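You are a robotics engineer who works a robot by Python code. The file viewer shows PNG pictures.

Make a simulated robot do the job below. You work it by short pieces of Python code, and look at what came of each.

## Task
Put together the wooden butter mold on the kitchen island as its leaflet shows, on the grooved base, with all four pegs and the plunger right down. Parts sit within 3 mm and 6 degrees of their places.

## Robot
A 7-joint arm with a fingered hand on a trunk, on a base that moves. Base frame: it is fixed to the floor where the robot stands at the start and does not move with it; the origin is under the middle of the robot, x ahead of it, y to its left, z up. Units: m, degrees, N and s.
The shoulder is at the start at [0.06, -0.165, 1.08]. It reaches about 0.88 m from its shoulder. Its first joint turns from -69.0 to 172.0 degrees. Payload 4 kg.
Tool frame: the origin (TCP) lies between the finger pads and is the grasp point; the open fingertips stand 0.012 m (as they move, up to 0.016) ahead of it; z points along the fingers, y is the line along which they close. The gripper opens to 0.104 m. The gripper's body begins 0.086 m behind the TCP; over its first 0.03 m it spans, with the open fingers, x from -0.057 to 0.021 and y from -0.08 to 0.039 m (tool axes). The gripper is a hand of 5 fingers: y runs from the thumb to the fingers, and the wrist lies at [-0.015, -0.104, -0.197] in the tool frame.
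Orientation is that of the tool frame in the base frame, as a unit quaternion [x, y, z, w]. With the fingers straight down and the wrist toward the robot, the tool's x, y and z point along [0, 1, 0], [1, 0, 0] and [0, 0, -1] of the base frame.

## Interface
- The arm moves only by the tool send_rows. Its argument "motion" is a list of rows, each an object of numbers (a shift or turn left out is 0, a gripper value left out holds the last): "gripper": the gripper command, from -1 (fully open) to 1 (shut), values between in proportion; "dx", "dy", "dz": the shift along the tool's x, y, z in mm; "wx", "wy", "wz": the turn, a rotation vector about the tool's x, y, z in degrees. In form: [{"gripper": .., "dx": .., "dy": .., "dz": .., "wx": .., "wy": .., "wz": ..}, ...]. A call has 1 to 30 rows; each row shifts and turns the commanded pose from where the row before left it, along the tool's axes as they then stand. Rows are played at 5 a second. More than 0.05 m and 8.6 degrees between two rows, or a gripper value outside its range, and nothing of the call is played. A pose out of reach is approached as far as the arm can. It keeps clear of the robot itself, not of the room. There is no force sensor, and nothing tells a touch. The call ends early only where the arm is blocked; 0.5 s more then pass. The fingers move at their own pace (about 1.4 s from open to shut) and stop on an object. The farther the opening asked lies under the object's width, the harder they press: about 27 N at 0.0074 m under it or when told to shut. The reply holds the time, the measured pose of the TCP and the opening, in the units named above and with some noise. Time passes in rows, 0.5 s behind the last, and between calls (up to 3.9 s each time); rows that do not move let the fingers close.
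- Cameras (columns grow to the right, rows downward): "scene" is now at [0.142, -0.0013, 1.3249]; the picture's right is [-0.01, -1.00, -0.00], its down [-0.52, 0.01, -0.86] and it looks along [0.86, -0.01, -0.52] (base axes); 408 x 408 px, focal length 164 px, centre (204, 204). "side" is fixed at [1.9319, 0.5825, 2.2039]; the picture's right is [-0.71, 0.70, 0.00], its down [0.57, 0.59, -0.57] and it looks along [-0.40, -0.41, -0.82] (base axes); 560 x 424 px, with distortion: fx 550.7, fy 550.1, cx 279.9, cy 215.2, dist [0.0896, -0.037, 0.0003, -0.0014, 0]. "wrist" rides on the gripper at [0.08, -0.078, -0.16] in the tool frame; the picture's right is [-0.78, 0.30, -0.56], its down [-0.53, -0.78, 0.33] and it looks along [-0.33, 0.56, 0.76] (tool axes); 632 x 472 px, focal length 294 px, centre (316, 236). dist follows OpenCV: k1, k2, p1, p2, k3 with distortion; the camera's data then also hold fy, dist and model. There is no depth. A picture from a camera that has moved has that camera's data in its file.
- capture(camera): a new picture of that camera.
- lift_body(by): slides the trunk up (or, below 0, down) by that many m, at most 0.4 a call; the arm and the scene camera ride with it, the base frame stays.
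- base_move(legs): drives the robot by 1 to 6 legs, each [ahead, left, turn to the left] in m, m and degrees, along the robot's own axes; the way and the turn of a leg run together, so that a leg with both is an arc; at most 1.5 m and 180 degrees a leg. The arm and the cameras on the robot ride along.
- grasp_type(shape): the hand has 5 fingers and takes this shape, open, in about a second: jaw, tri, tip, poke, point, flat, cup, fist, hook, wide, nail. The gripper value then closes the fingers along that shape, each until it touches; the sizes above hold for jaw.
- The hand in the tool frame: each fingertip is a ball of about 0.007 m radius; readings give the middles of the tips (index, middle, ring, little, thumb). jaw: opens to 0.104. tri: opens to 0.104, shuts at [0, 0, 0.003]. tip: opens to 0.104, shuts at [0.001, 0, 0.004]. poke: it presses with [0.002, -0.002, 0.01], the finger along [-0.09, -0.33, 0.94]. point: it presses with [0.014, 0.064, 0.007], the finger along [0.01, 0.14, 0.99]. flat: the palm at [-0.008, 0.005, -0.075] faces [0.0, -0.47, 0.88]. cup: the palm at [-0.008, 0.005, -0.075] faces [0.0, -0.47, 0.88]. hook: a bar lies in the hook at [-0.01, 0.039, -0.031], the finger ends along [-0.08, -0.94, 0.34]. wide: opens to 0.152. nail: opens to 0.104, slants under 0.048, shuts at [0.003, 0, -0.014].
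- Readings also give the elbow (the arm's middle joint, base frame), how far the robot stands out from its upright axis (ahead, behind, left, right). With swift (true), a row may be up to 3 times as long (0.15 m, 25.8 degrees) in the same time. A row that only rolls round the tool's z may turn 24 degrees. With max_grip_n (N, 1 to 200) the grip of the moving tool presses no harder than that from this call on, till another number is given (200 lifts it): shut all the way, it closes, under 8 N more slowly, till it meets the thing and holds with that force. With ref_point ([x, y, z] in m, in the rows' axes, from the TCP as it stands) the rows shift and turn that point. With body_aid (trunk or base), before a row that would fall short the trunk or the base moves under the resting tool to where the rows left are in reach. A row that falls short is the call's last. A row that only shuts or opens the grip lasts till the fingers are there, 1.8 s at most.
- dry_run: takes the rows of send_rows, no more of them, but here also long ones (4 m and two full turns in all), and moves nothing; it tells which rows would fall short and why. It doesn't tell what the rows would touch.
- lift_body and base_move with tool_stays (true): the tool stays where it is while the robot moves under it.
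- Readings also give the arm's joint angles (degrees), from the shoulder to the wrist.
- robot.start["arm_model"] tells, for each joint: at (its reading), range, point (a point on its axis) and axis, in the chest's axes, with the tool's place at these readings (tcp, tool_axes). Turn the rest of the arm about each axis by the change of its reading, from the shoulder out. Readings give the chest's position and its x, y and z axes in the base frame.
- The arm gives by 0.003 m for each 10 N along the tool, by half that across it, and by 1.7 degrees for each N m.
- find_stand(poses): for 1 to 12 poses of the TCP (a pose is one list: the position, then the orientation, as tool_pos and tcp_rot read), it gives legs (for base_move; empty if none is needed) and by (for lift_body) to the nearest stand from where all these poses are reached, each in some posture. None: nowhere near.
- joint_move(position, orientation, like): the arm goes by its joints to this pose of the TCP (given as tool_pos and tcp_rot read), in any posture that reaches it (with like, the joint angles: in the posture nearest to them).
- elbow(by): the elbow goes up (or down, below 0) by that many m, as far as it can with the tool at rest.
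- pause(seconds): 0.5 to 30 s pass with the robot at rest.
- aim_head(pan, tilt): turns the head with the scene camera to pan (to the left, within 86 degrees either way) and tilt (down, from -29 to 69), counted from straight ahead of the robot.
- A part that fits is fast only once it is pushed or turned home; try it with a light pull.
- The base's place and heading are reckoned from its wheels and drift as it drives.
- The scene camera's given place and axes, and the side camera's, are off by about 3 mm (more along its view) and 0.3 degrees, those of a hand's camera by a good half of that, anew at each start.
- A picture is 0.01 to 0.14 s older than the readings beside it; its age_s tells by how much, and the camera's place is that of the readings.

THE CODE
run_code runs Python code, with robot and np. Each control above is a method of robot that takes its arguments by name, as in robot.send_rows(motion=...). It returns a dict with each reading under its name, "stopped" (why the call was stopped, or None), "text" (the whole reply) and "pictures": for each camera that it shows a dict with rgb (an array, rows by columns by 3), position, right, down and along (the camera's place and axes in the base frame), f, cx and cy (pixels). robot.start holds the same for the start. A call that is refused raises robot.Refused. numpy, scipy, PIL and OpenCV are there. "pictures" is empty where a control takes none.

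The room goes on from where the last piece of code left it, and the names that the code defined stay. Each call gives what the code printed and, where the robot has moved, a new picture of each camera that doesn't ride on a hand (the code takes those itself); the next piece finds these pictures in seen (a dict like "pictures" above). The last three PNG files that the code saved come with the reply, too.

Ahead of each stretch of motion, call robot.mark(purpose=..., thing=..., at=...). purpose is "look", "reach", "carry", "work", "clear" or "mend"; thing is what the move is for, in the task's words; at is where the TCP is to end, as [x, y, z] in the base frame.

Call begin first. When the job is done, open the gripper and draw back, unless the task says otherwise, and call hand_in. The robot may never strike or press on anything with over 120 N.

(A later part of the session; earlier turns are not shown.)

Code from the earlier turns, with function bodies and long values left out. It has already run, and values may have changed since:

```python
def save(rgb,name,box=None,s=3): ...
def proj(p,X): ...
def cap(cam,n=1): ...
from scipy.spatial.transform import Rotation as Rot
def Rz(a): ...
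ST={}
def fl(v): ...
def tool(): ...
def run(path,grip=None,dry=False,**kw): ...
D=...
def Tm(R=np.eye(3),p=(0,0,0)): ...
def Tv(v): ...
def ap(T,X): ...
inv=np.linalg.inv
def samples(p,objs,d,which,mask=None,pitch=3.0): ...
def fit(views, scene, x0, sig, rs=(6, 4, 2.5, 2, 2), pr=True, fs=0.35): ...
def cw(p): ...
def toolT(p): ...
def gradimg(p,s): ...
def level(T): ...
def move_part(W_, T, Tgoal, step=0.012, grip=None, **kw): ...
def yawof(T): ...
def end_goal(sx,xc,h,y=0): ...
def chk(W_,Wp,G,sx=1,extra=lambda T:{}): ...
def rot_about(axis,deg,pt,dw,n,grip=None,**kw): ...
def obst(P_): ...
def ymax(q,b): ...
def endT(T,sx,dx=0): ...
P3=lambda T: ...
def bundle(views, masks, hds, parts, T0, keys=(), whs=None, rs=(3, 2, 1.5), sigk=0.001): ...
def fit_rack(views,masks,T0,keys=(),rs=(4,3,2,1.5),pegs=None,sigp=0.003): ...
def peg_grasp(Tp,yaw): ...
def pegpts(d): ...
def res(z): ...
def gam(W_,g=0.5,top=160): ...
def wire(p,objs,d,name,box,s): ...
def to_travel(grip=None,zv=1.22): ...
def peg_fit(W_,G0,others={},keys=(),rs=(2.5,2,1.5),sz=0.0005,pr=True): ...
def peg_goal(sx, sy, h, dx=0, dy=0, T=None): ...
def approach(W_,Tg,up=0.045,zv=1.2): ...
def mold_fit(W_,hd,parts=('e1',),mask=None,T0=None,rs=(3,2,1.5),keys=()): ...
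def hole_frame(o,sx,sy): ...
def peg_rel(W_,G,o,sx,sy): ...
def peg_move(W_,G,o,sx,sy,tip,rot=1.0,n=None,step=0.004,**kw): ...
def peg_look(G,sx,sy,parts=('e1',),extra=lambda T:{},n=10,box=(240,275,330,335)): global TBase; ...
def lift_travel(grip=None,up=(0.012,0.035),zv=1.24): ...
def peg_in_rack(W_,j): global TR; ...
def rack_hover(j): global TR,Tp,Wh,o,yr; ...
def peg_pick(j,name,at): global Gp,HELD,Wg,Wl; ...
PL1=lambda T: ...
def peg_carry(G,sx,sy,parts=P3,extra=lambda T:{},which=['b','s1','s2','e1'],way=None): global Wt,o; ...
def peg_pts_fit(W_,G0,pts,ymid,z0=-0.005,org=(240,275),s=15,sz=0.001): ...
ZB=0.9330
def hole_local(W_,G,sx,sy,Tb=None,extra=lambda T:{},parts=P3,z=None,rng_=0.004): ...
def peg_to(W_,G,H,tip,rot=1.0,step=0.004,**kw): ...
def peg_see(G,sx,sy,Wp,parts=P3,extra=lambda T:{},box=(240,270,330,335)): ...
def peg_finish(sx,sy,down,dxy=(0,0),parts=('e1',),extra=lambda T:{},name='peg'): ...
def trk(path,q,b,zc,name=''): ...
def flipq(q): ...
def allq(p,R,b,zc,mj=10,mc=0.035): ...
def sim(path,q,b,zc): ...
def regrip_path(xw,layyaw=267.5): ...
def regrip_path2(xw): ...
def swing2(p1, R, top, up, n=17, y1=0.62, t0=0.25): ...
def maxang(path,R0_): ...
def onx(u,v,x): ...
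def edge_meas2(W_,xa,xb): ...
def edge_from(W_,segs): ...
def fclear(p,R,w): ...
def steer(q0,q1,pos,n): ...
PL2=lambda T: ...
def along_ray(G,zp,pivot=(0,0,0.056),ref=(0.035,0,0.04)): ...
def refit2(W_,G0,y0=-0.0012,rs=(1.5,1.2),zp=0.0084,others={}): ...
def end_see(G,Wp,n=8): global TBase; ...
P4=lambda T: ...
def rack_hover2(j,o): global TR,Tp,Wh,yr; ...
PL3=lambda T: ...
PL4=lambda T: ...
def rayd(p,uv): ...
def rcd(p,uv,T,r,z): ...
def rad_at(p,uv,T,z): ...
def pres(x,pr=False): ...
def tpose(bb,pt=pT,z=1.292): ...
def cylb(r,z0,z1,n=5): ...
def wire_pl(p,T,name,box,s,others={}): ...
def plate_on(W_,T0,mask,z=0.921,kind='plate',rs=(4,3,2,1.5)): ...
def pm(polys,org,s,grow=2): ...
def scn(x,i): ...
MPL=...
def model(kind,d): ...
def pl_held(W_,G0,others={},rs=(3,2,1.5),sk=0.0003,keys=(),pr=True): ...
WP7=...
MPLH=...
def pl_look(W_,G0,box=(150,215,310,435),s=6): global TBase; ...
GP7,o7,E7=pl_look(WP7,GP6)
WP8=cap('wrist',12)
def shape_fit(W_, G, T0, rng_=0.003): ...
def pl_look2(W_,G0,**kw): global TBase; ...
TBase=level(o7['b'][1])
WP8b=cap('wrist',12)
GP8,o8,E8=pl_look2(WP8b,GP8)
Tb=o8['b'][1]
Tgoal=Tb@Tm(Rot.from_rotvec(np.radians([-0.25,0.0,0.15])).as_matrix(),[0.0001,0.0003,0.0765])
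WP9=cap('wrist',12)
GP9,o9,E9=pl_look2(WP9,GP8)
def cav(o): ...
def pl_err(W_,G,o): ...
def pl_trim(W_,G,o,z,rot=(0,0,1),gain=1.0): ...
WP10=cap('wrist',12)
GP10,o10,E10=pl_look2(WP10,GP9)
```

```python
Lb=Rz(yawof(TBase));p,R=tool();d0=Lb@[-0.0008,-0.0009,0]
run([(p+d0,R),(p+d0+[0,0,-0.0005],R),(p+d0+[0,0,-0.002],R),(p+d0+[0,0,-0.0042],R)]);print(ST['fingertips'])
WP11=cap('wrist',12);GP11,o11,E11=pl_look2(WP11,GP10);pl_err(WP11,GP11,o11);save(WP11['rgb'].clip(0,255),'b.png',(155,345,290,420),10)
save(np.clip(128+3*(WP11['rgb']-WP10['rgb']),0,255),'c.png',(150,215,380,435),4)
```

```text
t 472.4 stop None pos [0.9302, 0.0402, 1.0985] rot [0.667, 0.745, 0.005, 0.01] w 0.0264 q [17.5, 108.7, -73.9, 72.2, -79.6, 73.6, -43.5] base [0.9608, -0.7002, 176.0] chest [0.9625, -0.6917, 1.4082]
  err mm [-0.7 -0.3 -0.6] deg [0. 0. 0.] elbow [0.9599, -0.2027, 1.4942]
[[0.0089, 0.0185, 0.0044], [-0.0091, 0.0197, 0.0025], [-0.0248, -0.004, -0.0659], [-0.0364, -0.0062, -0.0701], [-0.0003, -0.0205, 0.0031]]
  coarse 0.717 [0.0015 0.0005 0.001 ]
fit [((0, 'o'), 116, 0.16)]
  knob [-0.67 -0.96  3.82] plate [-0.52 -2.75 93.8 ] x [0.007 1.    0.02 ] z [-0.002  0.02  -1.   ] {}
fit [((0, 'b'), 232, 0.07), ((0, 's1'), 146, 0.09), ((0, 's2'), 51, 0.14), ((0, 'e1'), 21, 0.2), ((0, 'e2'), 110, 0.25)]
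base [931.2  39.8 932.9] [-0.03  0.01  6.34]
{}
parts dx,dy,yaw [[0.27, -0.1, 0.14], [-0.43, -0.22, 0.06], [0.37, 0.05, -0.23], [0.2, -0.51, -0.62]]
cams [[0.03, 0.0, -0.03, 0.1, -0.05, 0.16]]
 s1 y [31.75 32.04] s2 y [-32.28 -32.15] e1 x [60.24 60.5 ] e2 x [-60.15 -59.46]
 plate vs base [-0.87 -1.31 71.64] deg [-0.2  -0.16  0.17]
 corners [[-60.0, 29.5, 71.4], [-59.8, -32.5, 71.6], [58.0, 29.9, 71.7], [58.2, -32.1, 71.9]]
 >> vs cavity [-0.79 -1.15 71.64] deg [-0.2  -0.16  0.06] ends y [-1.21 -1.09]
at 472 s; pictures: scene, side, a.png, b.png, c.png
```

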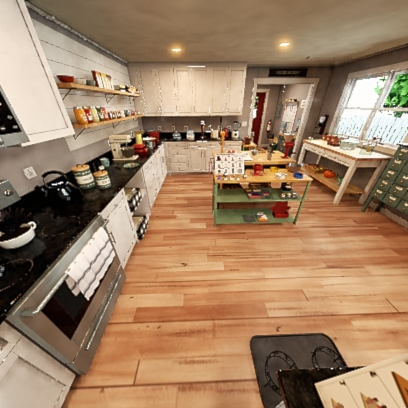

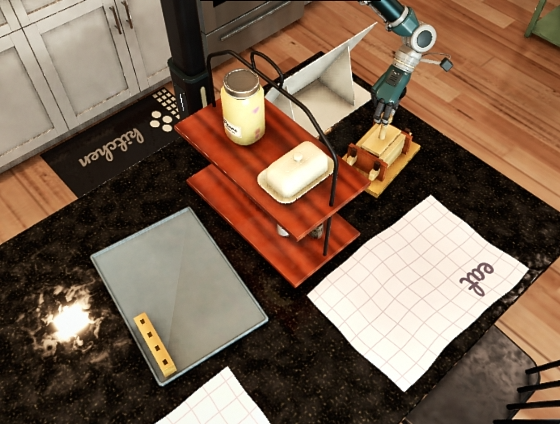

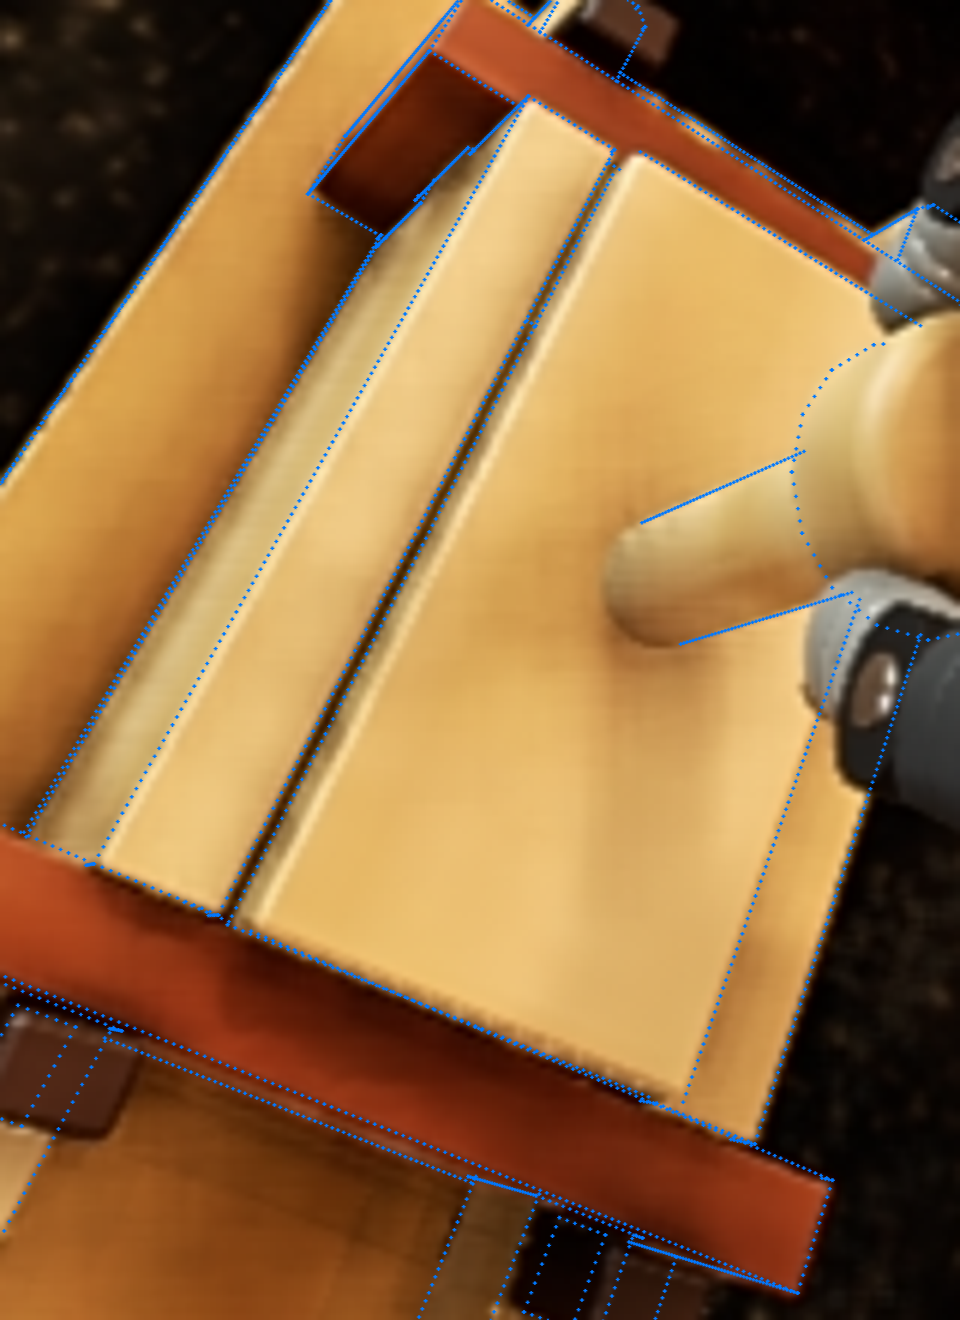

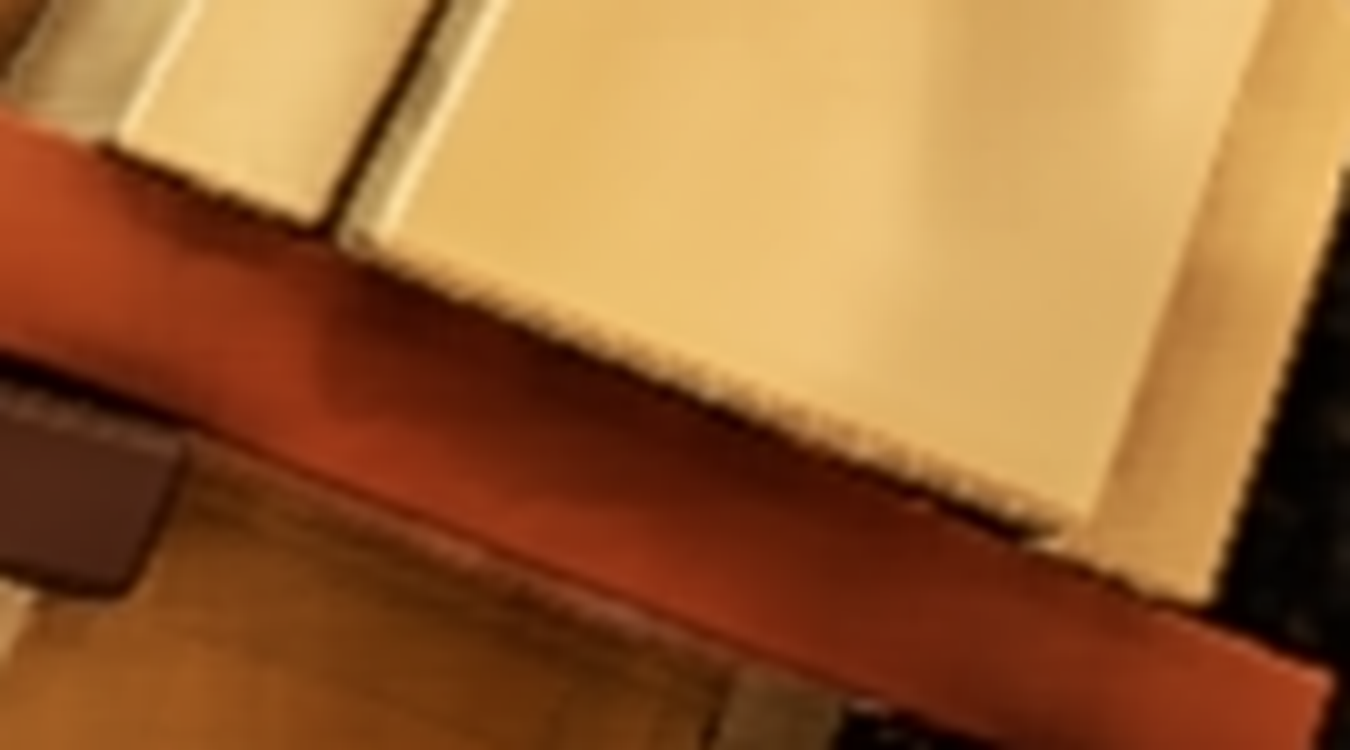

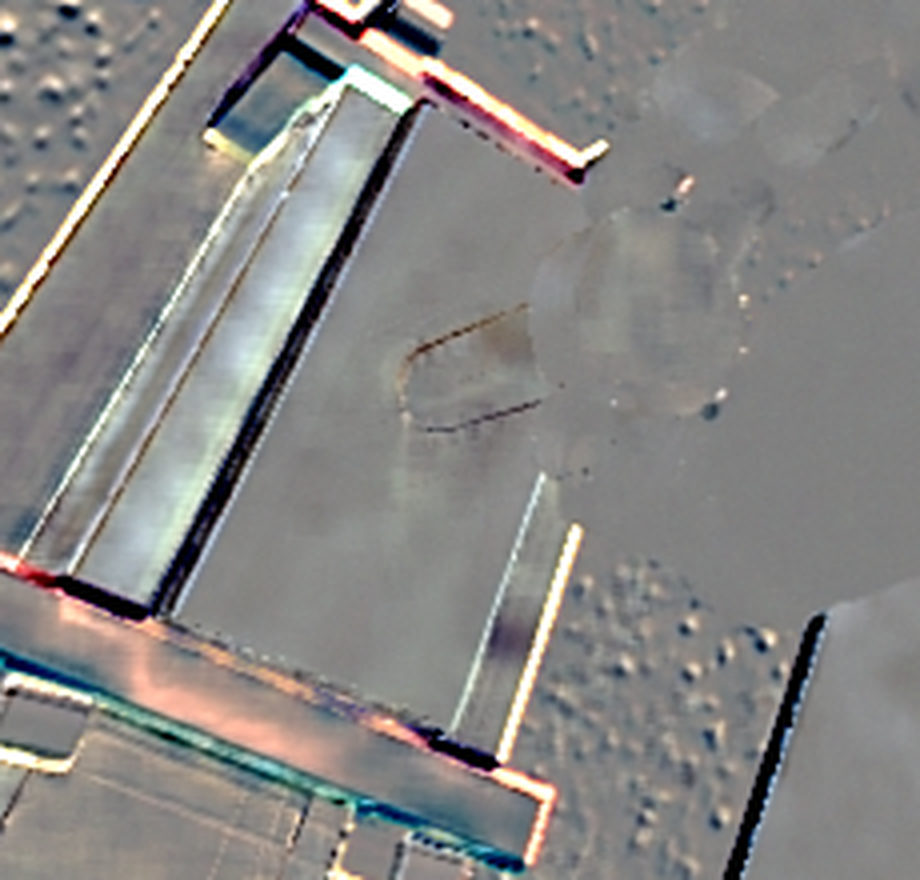

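```python
p,R=tool();d0=Lb@[0.0005,0.0005,0]
run([(p+d0+[0,0,-0.0003],R),(p+d0+[0,0,-0.0015],R),(p+d0+[0,0,-0.0035],R),(p+d0+[0,0,-0.0055],R)]);print(ST['fingertips'])
WP12=cap('wrist',12);GP12,o12,E12=pl_look2(WP12,GP11);pl_err(WP12,GP12,o12);save(WP12['rgb'].clip(0,255),'b.png',(155,345,290,420),10)
save(np.clip(128+3*(WP12['rgb']-WP11['rgb']),0,255),'c.png',(150,215,380,435),4)
```

```text
t 473.7 stop None pos [0.9314, 0.0397, 1.0946] rot [0.667, 0.745, 0.006, 0.01] w 0.0269 q [17.3, 108.1, -74.1, 71.9, -79.7, 73.3, -43.3] base [0.9608, -0.7002, 176.0] chest [0.9623, -0.6922, 1.4082]
  err mm [ 0.8 -1.1  1.6] deg [ 0.09 -0.08  0.  ] elbow [0.959, -0.2069, 1.4933]
[[0.0089, 0.0185, 0.0044], [-0.0091, 0.0197, 0.0025], [-0.0248, -0.004, -0.0659], [-0.0364, -0.0062, -0.0701], [-0.0003, -0.0205, 0.0031]]
  coarse 0.716 [ 0.0005 -0.001   0.001 ]
fit [((0, 'o'), 104, 0.23)]
  knob [-0.39 -0.59  3.91] plate [ 0.38 -4.09 93.84] x [0.003 0.999 0.039] z [-0.009  0.039 -0.999] {}
fit [((0, 'b'), 248, 0.08), ((0, 's1'), 151, 0.09), ((0, 's2'), 53, 0.19), ((0, 'e1'), 38, 0.21), ((0, 'e2'), 103, 0.36)]
base [930.6  38.8 933.1] [-0.02 -0.01  6.4 ]
{}
parts dx,dy,yaw [[0.43, 0.06, 0.23], [-0.39, -0.23, 0.15], [1.9, -0.18, -0.04], [0.26, -0.84, -0.9]]
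cams [[0.05, -0.01, 0.0, -0.0, -0.17, 0.03]]
 s1 y [31.82 32.3 ] s2 y [-32.39 -32.08] e1 x [61.88 61.92] e2 x [-60.25 -59.24]
 plate vs base [-1.23 -0.24 67.31] deg [ 0.13  0.93 -0.09]
 corners [[-60.2, 30.8, 68.3], [-60.3, -31.2, 68.2], [57.8, 30.7, 66.4], [57.7, -31.3, 66.3]]
 >> vs cavity [-1.25 -0.15 67.31] deg [ 0.13  0.93 -0.28] ends y [ 0.13 -0.44]
at 474 s; pictures: scene, side, a.png, b.png, c.png
```

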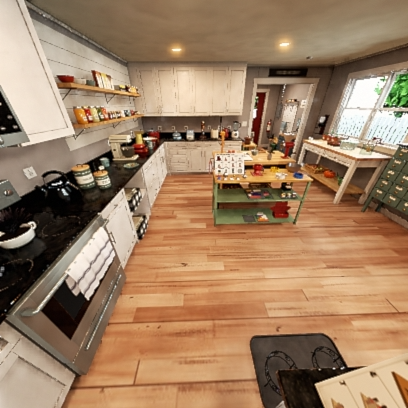

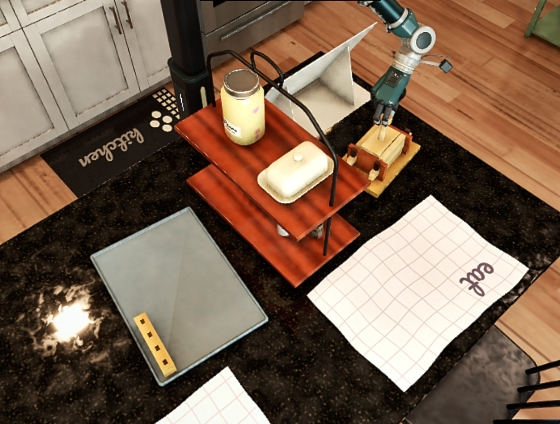

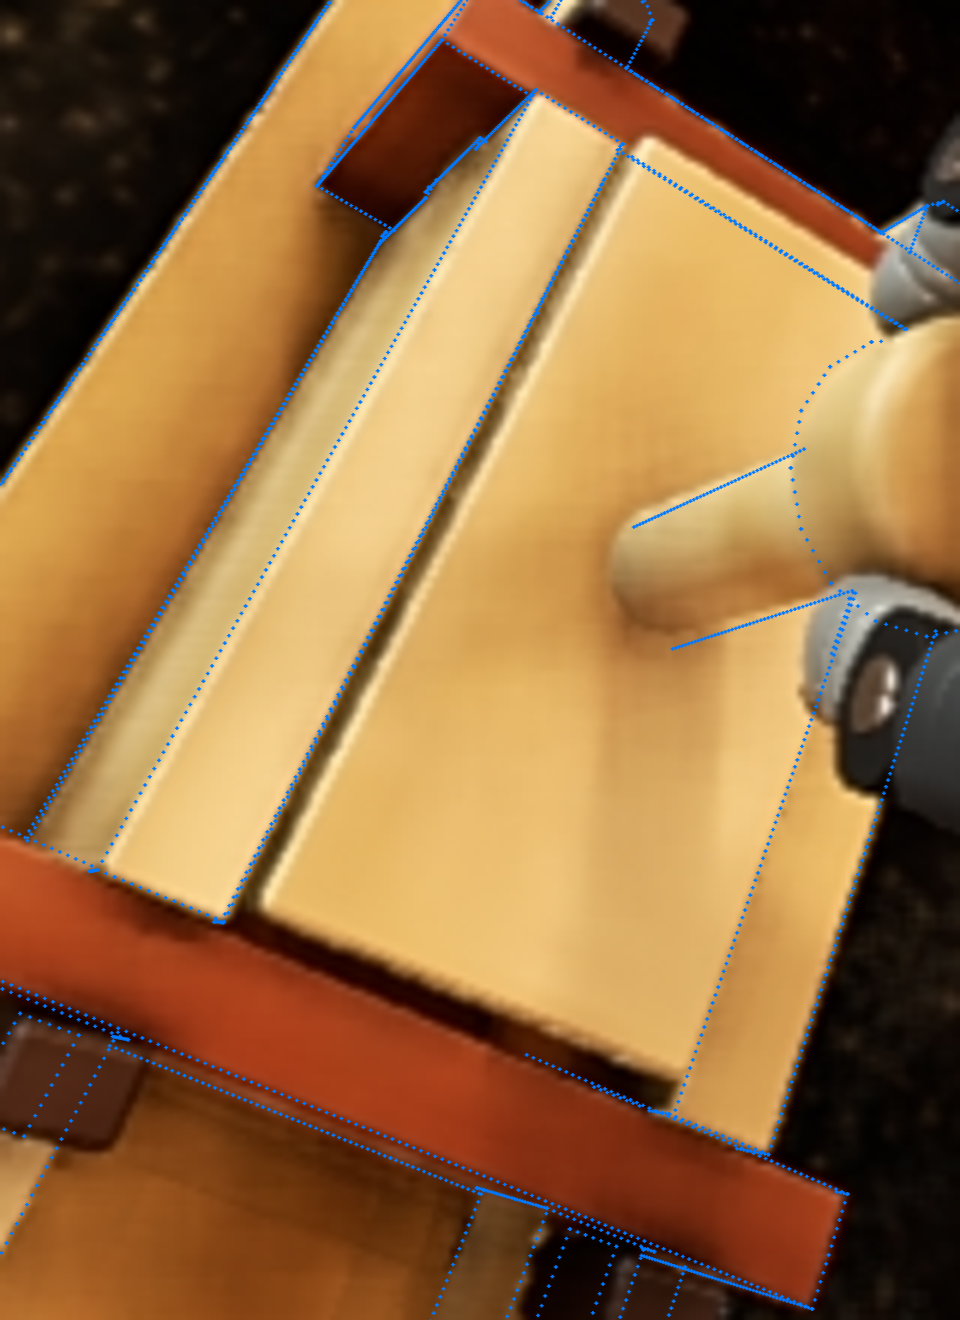

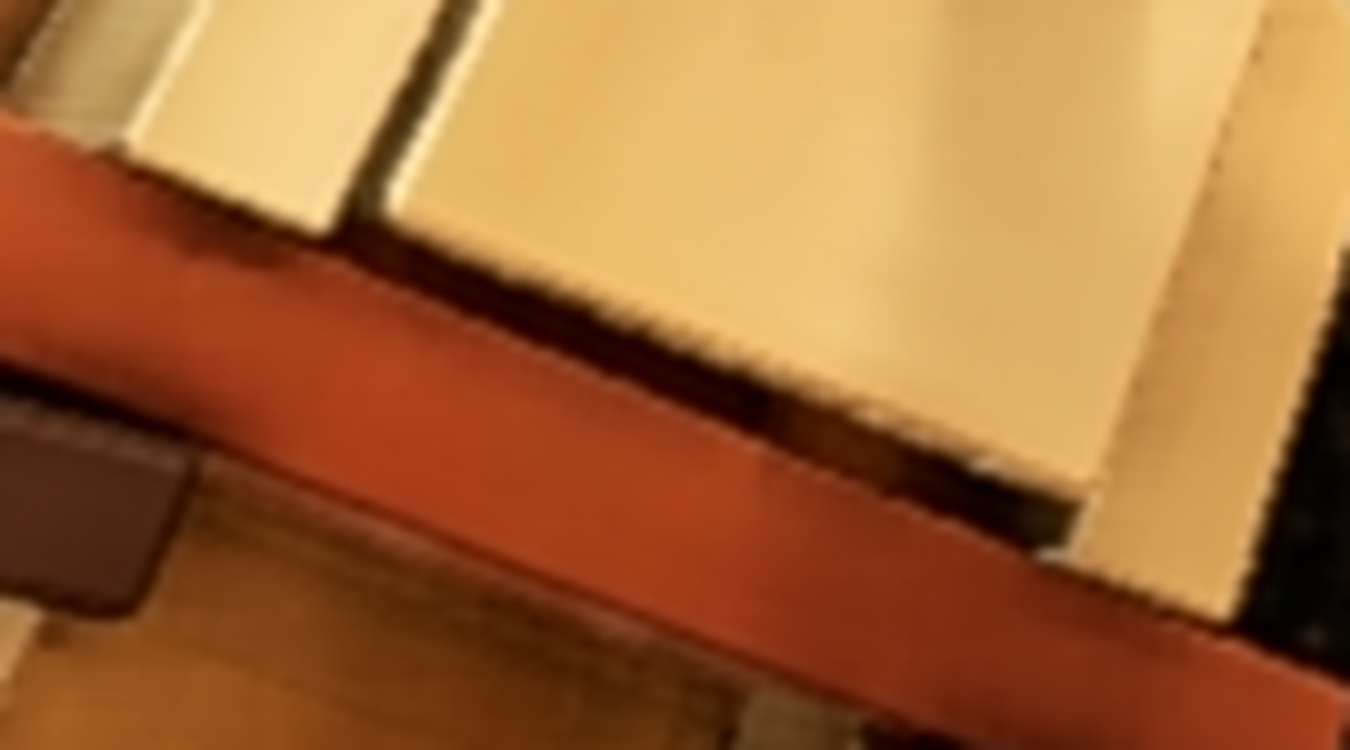

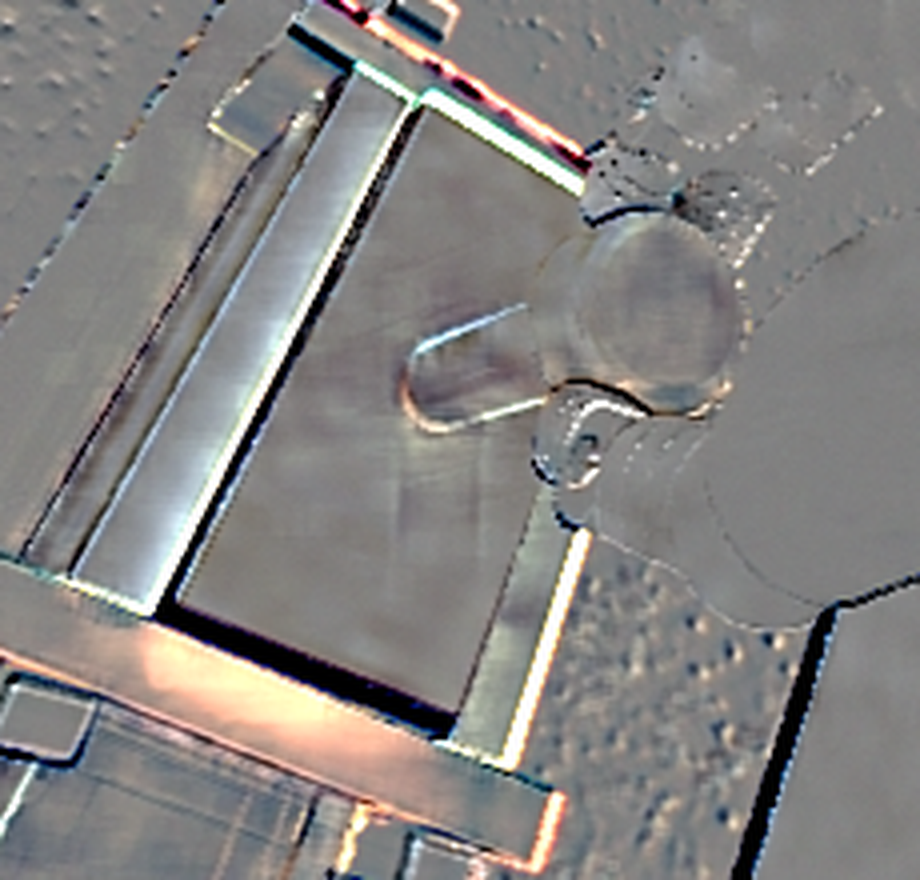

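```python
_model5=model
def model(kind,d):
    if kind!='ptop': return _model5(kind,d)
    E,B=_model5('psil',d);E=E.copy();a=d['PL']/2;b=d['PW']/2;t=d['PT'];i=0.0008
    E[2]=[[-a,b-i,t],[a,b-i,t]];E[3]=[[-a+i,-b,t],[-a+i,b,t]];return E,B
def pl_top(W_,G0,o,sk=0.0005):
    Tt=toolT(W_);p=cw(W_);Pv=Tm(p=[0,0,0.09])
    x=fit([p],lambda x,i:(p,{'o':('ptop',Tt@G0@Pv@Tv(x[:6])@inv(Pv))},D,['o'],MPL),np.zeros(6),[sk,sk,sk,0.03,0.03,0.05],rs=(2.5,2,1.5));G=G0@Pv@Tv(x[:6])@inv(Pv)
    print('  knob',np.round(ap(G,[0,0,0.09])*1000,2),'plate',np.round(G[:3,3]*1000,2),'x',np.round(G[:3,0],3),'z',np.round(G[:3,2],3));return G
Pv=Tm(p=[0,0,0.09]);GP12=pl_top(WP12,GP11@Pv@Tv([-0.0004,0,0,0,-0.028,0])@inv(Pv),o12)
E,e=pl_err(WP12,GP12,o12);print(' corners',np.round(ap(E,np.array([[sx*0.059,sy*0.031,0] for sx in(-1,1) for sy in(1,-1)]))*1000,1).tolist())
print('knob vs cavity',np.round(ap(E,[0,0,0.09])*1000,2))
for W_,G,o_x in((WP11,GP11,o11),(WP12,GP12,o12)): print('tool vs cavity',np.round((inv(cav(o_x))@toolT(W_))[:3,3]*1000,2),'free-hanging plate',np.round((inv(cav(o_x))@toolT(W_)@GP11)[:3,3]*1000,2))
oo={k:v for k,v in o12.items() if k[0]!='g'};oo['o']=('ptop',toolT(WP12)@GP12);wire(cw(WP12),oo,D,'a.png',(150,215,310,435),6)
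save(WP12['rgb'].clip(0,255),'b.png',(215,205,315,285),12)
```

```text
fit [((0, 'o'), 119, 0.11)]
  knob [ 0.25 -2.92  0.64] plate [ 1.56 -1.76 90.62] x [ 0.015  1.    -0.013] z [-0.015 -0.013 -1.   ]
 >> vs cavity [ 1.01  1.03 70.57] deg [ 0.45 -2.04  0.42] ends y [0.61 1.45]
 corners [[-58.2, 31.6, 68.7], [-57.7, -30.4, 68.2], [59.7, 32.4, 72.9], [60.2, -29.5, 72.4]]
knob vs cavity [ -2.2    0.31 160.51]
tool vs cavity [ -0.18  -0.16 165.48] free-hanging plate [-0.79 -1.15 71.64]
tool vs cavity [  0.71   0.04 161.22] free-hanging plate [ 0.07 -1.06 67.39]
at 474 s; pictures: a.png, b.png
```

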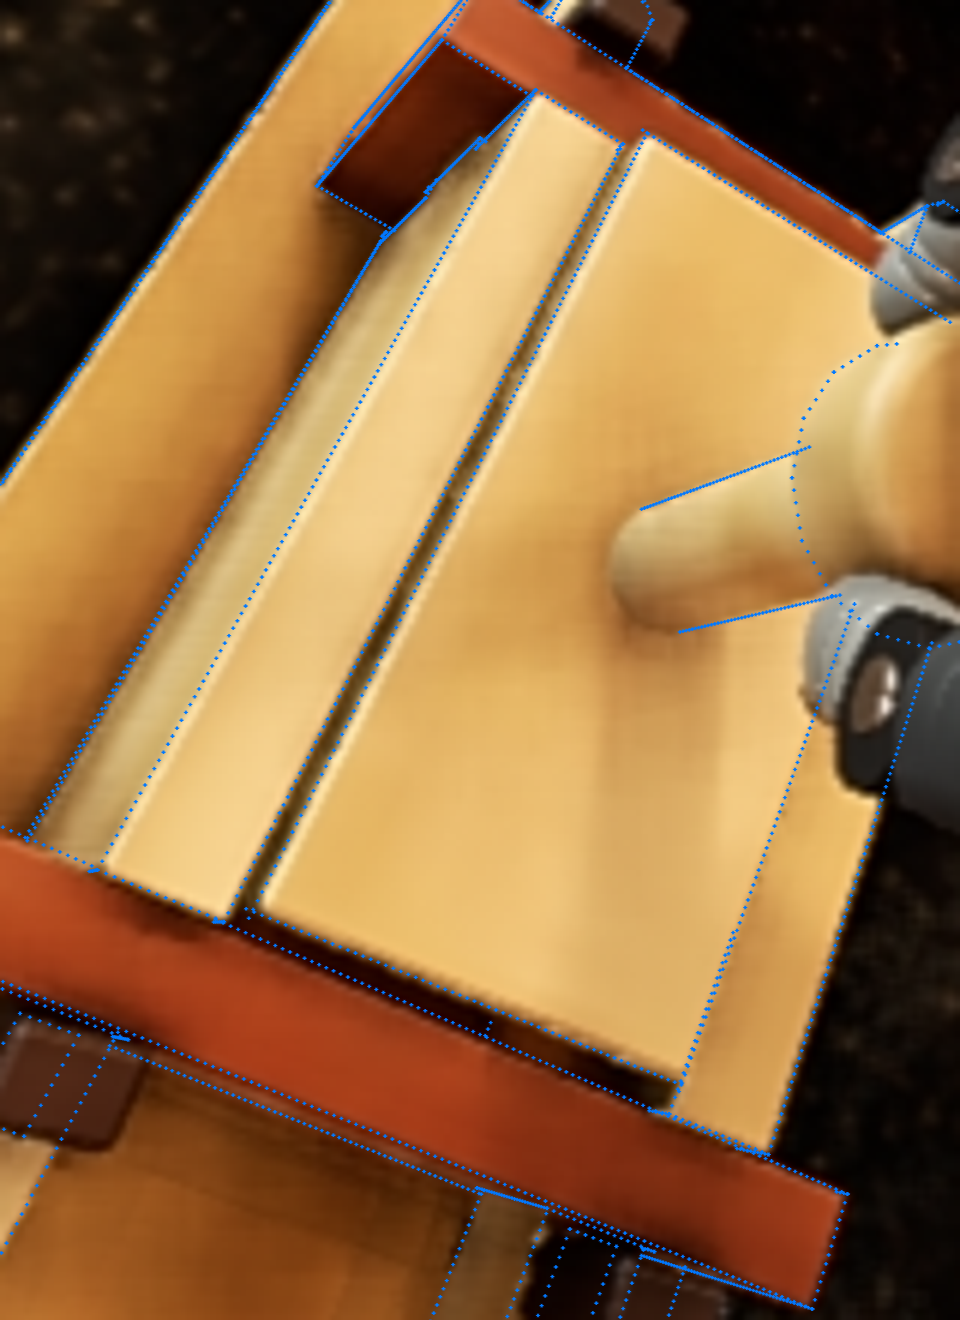

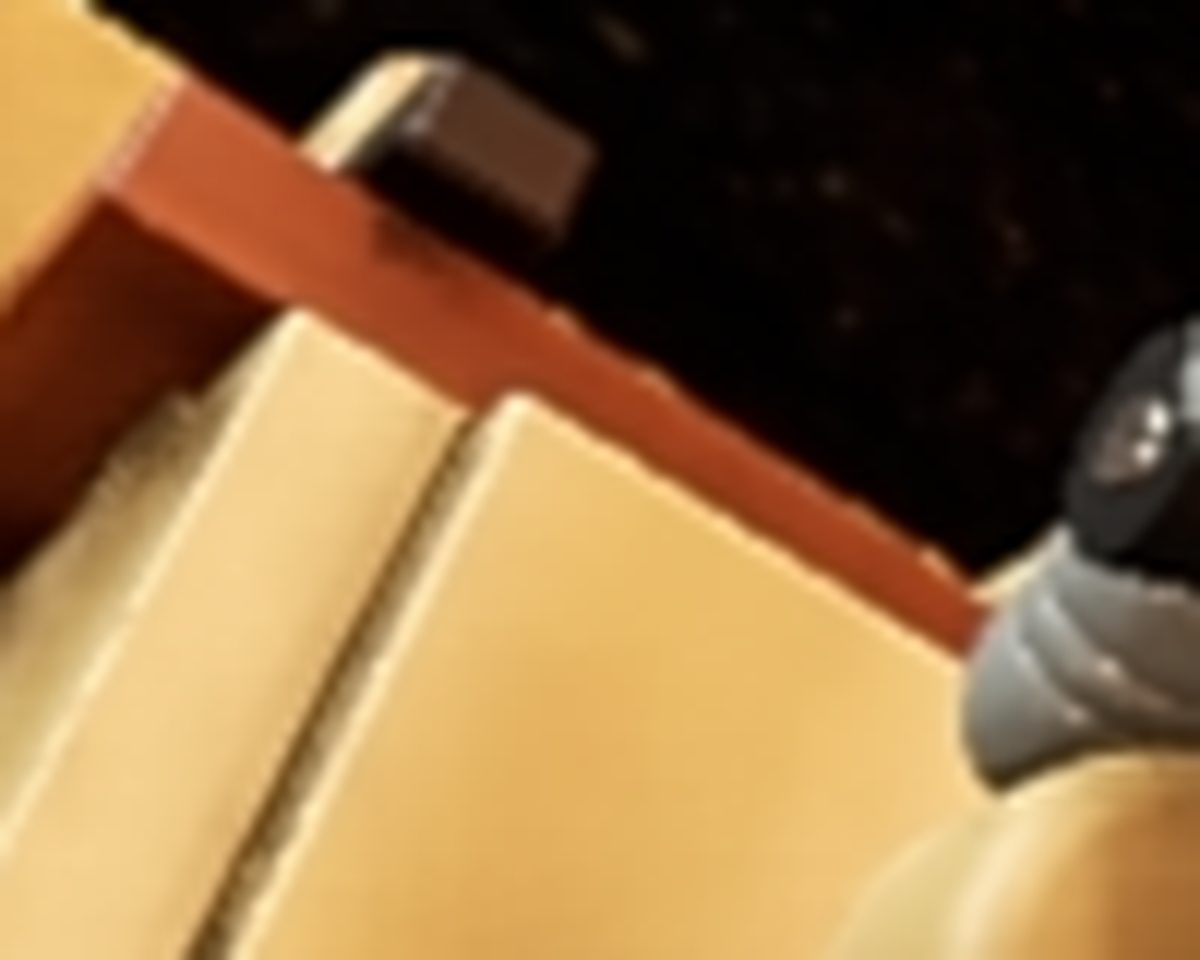

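```python
robot.mark(purpose='carry',thing='plunger',at=fl(ap(cav(o12),[0,0,0.094])))
p,R=tool()
run([(p+Lb@np.array(d)/1000,R) for d in([-1.2,0.3,0.3],[-2.0,0.5,0.3],[-2.0,0.5,-1.2],[-1.7,0.5,-3.8],[-1.1,0.5,-7])]);print(ST['fingertips'])
WP13=cap('wrist',12);TBase=shape_fit(WP13,GP11,level(o12['b'][1]))
save(WP13['rgb'].clip(0,255),'b.png',(150,215,380,435),5)
o13=mold_fit(WP13,dict(PL4(TBase),o=('psil',toolT(WP13)@GP11)),('e1','e2'),mask=MPLH)
print('tool vs cavity',np.round((inv(cav(o13))@toolT(WP13))[:3,3]*1000,2));pl_err(WP13,GP11,o13)
wire(cw(WP13),{k:v for k,v in o13.items() if k[0]!='g'},D,'a.png',(150,215,310,435),6)
```

```text
t 475.2 stop None pos [0.9293, 0.0401, 1.0861] rot [0.668, 0.744, 0.005, 0.009] w 0.0258 q [17.1, 107.1, -74.2, 71.1, -79.8, 72.8, -43.1] base [0.9608, -0.7002, 176.0] chest [0.9625, -0.6918, 1.4082]
  err mm [-1.   0.  -1.5] deg [-0.01  0.16 -0.16] elbow [0.9552, -0.2032, 1.4873]
[[0.0089, 0.0185, 0.0044], [-0.0082, 0.0198, 0.0029], [-0.0248, -0.004, -0.0659], [-0.0364, -0.0062, -0.0701], [-0.0001, -0.0227, 0.0031]]
  coarse 0.703 [0.0015 0.0015 0.001 ]
fit [((0, 'b'), 245, 0.08), ((0, 's1'), 153, 0.13), ((0, 's2'), 70, 0.1), ((0, 'e1'), 47, 0.14), ((0, 'e2'), 119, 0.45)]
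base [931.3  40.9 933.7] [-0.02 -0.02  6.51]
{}
parts dx,dy,yaw [[0.52, 0.12, 0.27], [-0.2, -0.2, 0.17], [0.9, 0.12, -0.73], [0.36, -0.75, -0.86]]
cams [[0.06, -0.01, 0.01, -0.03, -0.31, 0.02]]
tool vs cavity [  0.13   0.07 152.91]
 >> vs cavity [-0.87 -0.74 59.08] deg [-0.09  0.07 -0.11] ends y [-0.63 -0.85]
at 475 s; pictures: scene, side, b.png, a.png
```

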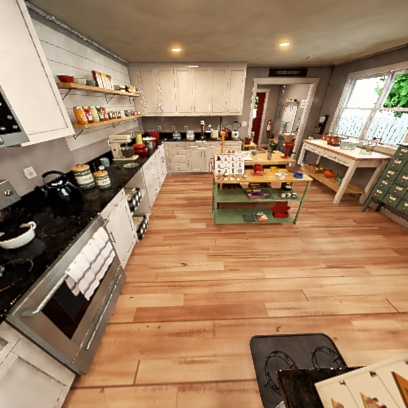

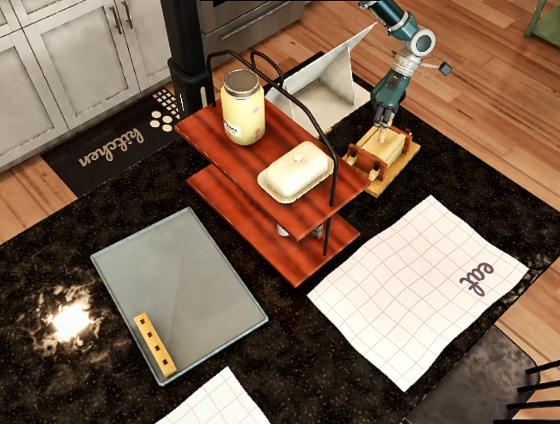

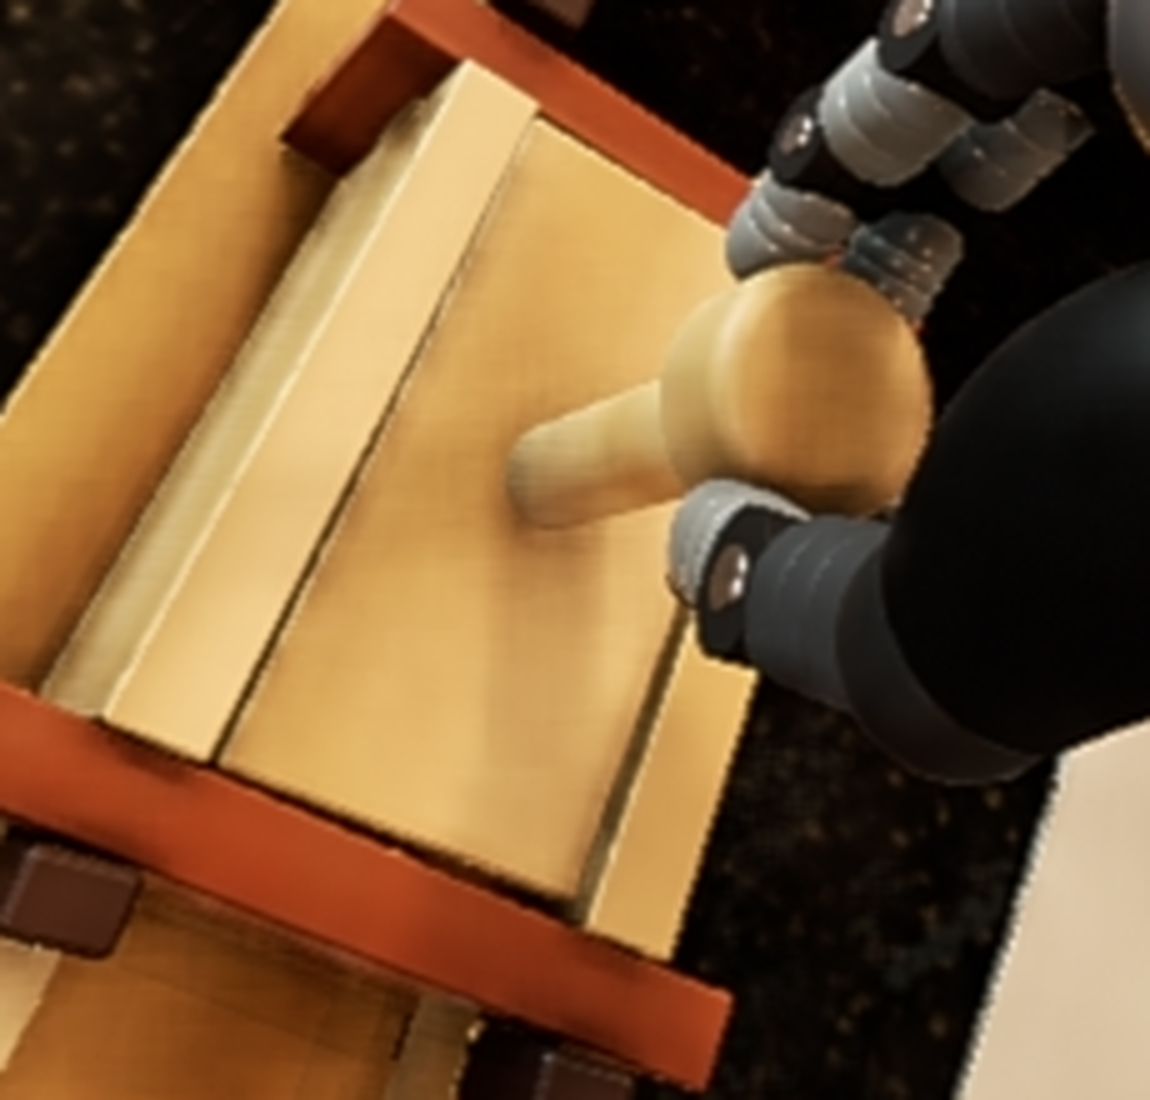

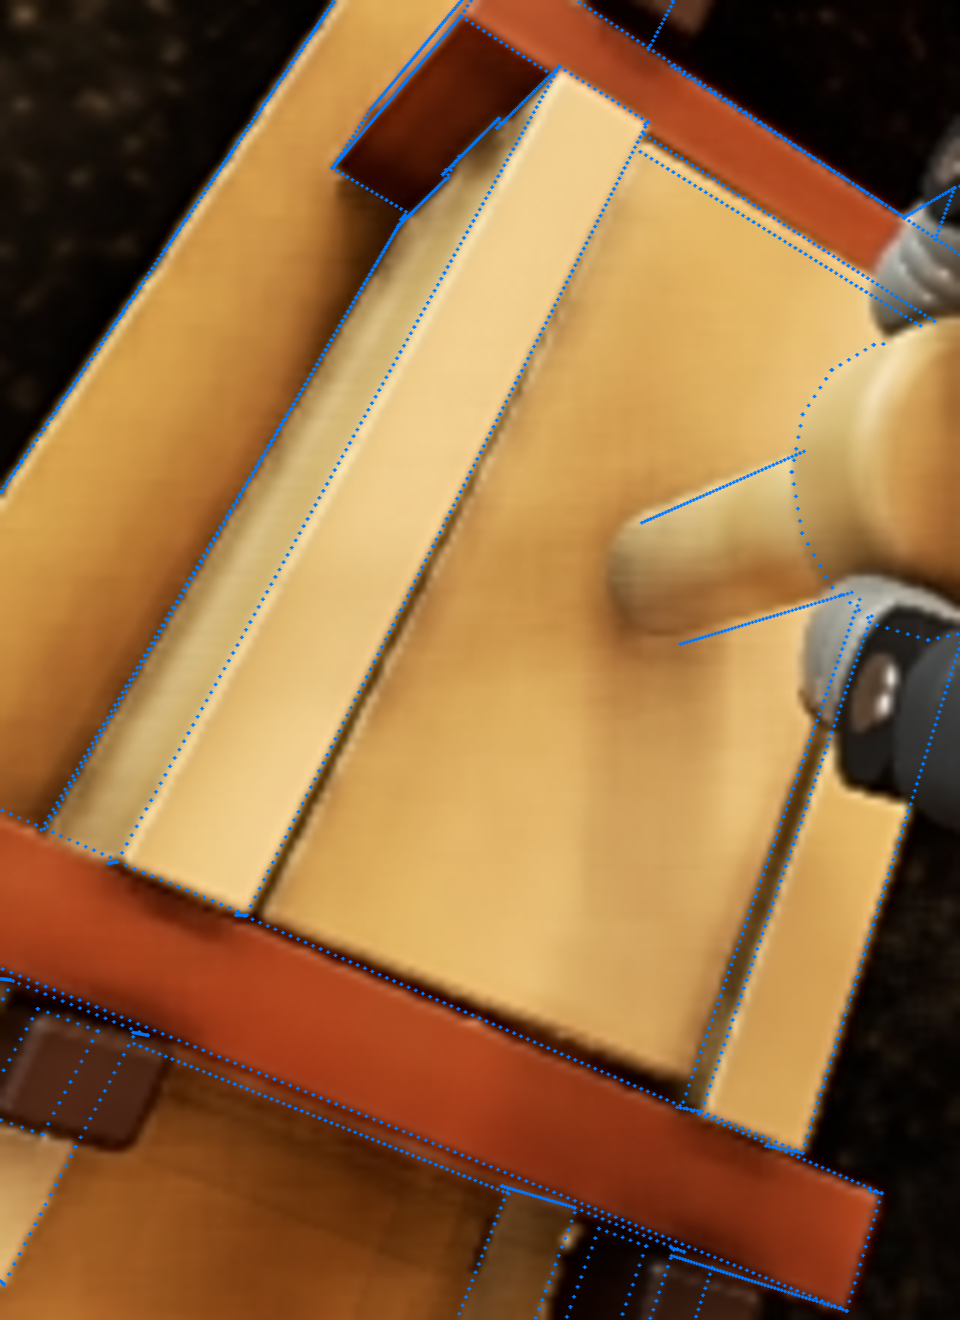

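```python
p,R=tool();d0=Lb@[-0.0002,0.0002,0]
run([(p+d0+[0,0,-z],R) for z in(0.005,0.014,0.025,0.036,0.046,0.053,0.057,0.059)]);print(ST['fingertips'])
WP14=cap('wrist',12);TBase=shape_fit(WP14,GP11,level(o13['b'][1]))
o14=mold_fit(WP14,dict(PL4(TBase),o=('psil',toolT(WP14)@GP11)),('e1','e2'),mask=MPLH)
print('tool vs cavity',np.round((inv(cav(o14))@toolT(WP14))[:3,3]*1000,2));pl_err(WP14,GP11,o14)
wire(cw(gam(WP14,0.7)),o14,D,'a.png',(130,160,400,472),4);save(gam(WP14,0.7)['rgb'].clip(0,255),'b.png',(130,160,400,472),4)
```

```text
t 477.0 stop None pos [0.9317, 0.0396, 1.0292] rot [0.668, 0.744, 0.005, 0.009] w 0.0258 q [15.3, 99.5, -75.6, 65.5, -80.5, 69.1, -41.8] base [0.9608, -0.7002, 176.0] chest [0.9626, -0.6922, 1.4082]
  err mm [ 2.6 -0.7  2.1] deg [0. 0. 0.] elbow [0.9433, -0.1937, 1.4461]
[[0.0089, 0.0185, 0.0044], [-0.0082, 0.0198, 0.0029], [-0.0248, -0.004, -0.0659], [-0.0364, -0.0062, -0.0701], [0.0005, -0.0212, 0.0026]]
  coarse 0.699 [-0.002  0.    -0.001]
fit [((0, 'b'), 106, 0.17), ((0, 's1'), 225, 0.11), ((0, 's2'), 50, 0.13), ((0, 'e1'), 44, 0.21), ((0, 'e2'), 145, 0.39)]
base [927.6  39.4 931.8] [-0.01 -0.04  6.6 ]
{}
parts dx,dy,yaw [[1.05, 0.19, -0.06], [-0.51, 0.22, 0.3], [1.28, 0.4, -0.72], [0.67, -0.44, -1.1]]
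cams [[0.05, -0.05, 0.0, -0.45, -0.51, -0.01]]
tool vs cavity [ 1.32  1.19 95.72]
 >> vs cavity [-0.48  0.48  1.9 ] deg [-0.03  0.56 -0.31] ends y [0.8  0.16]
at 477 s; pictures: scene, side, a.png, b.png
```

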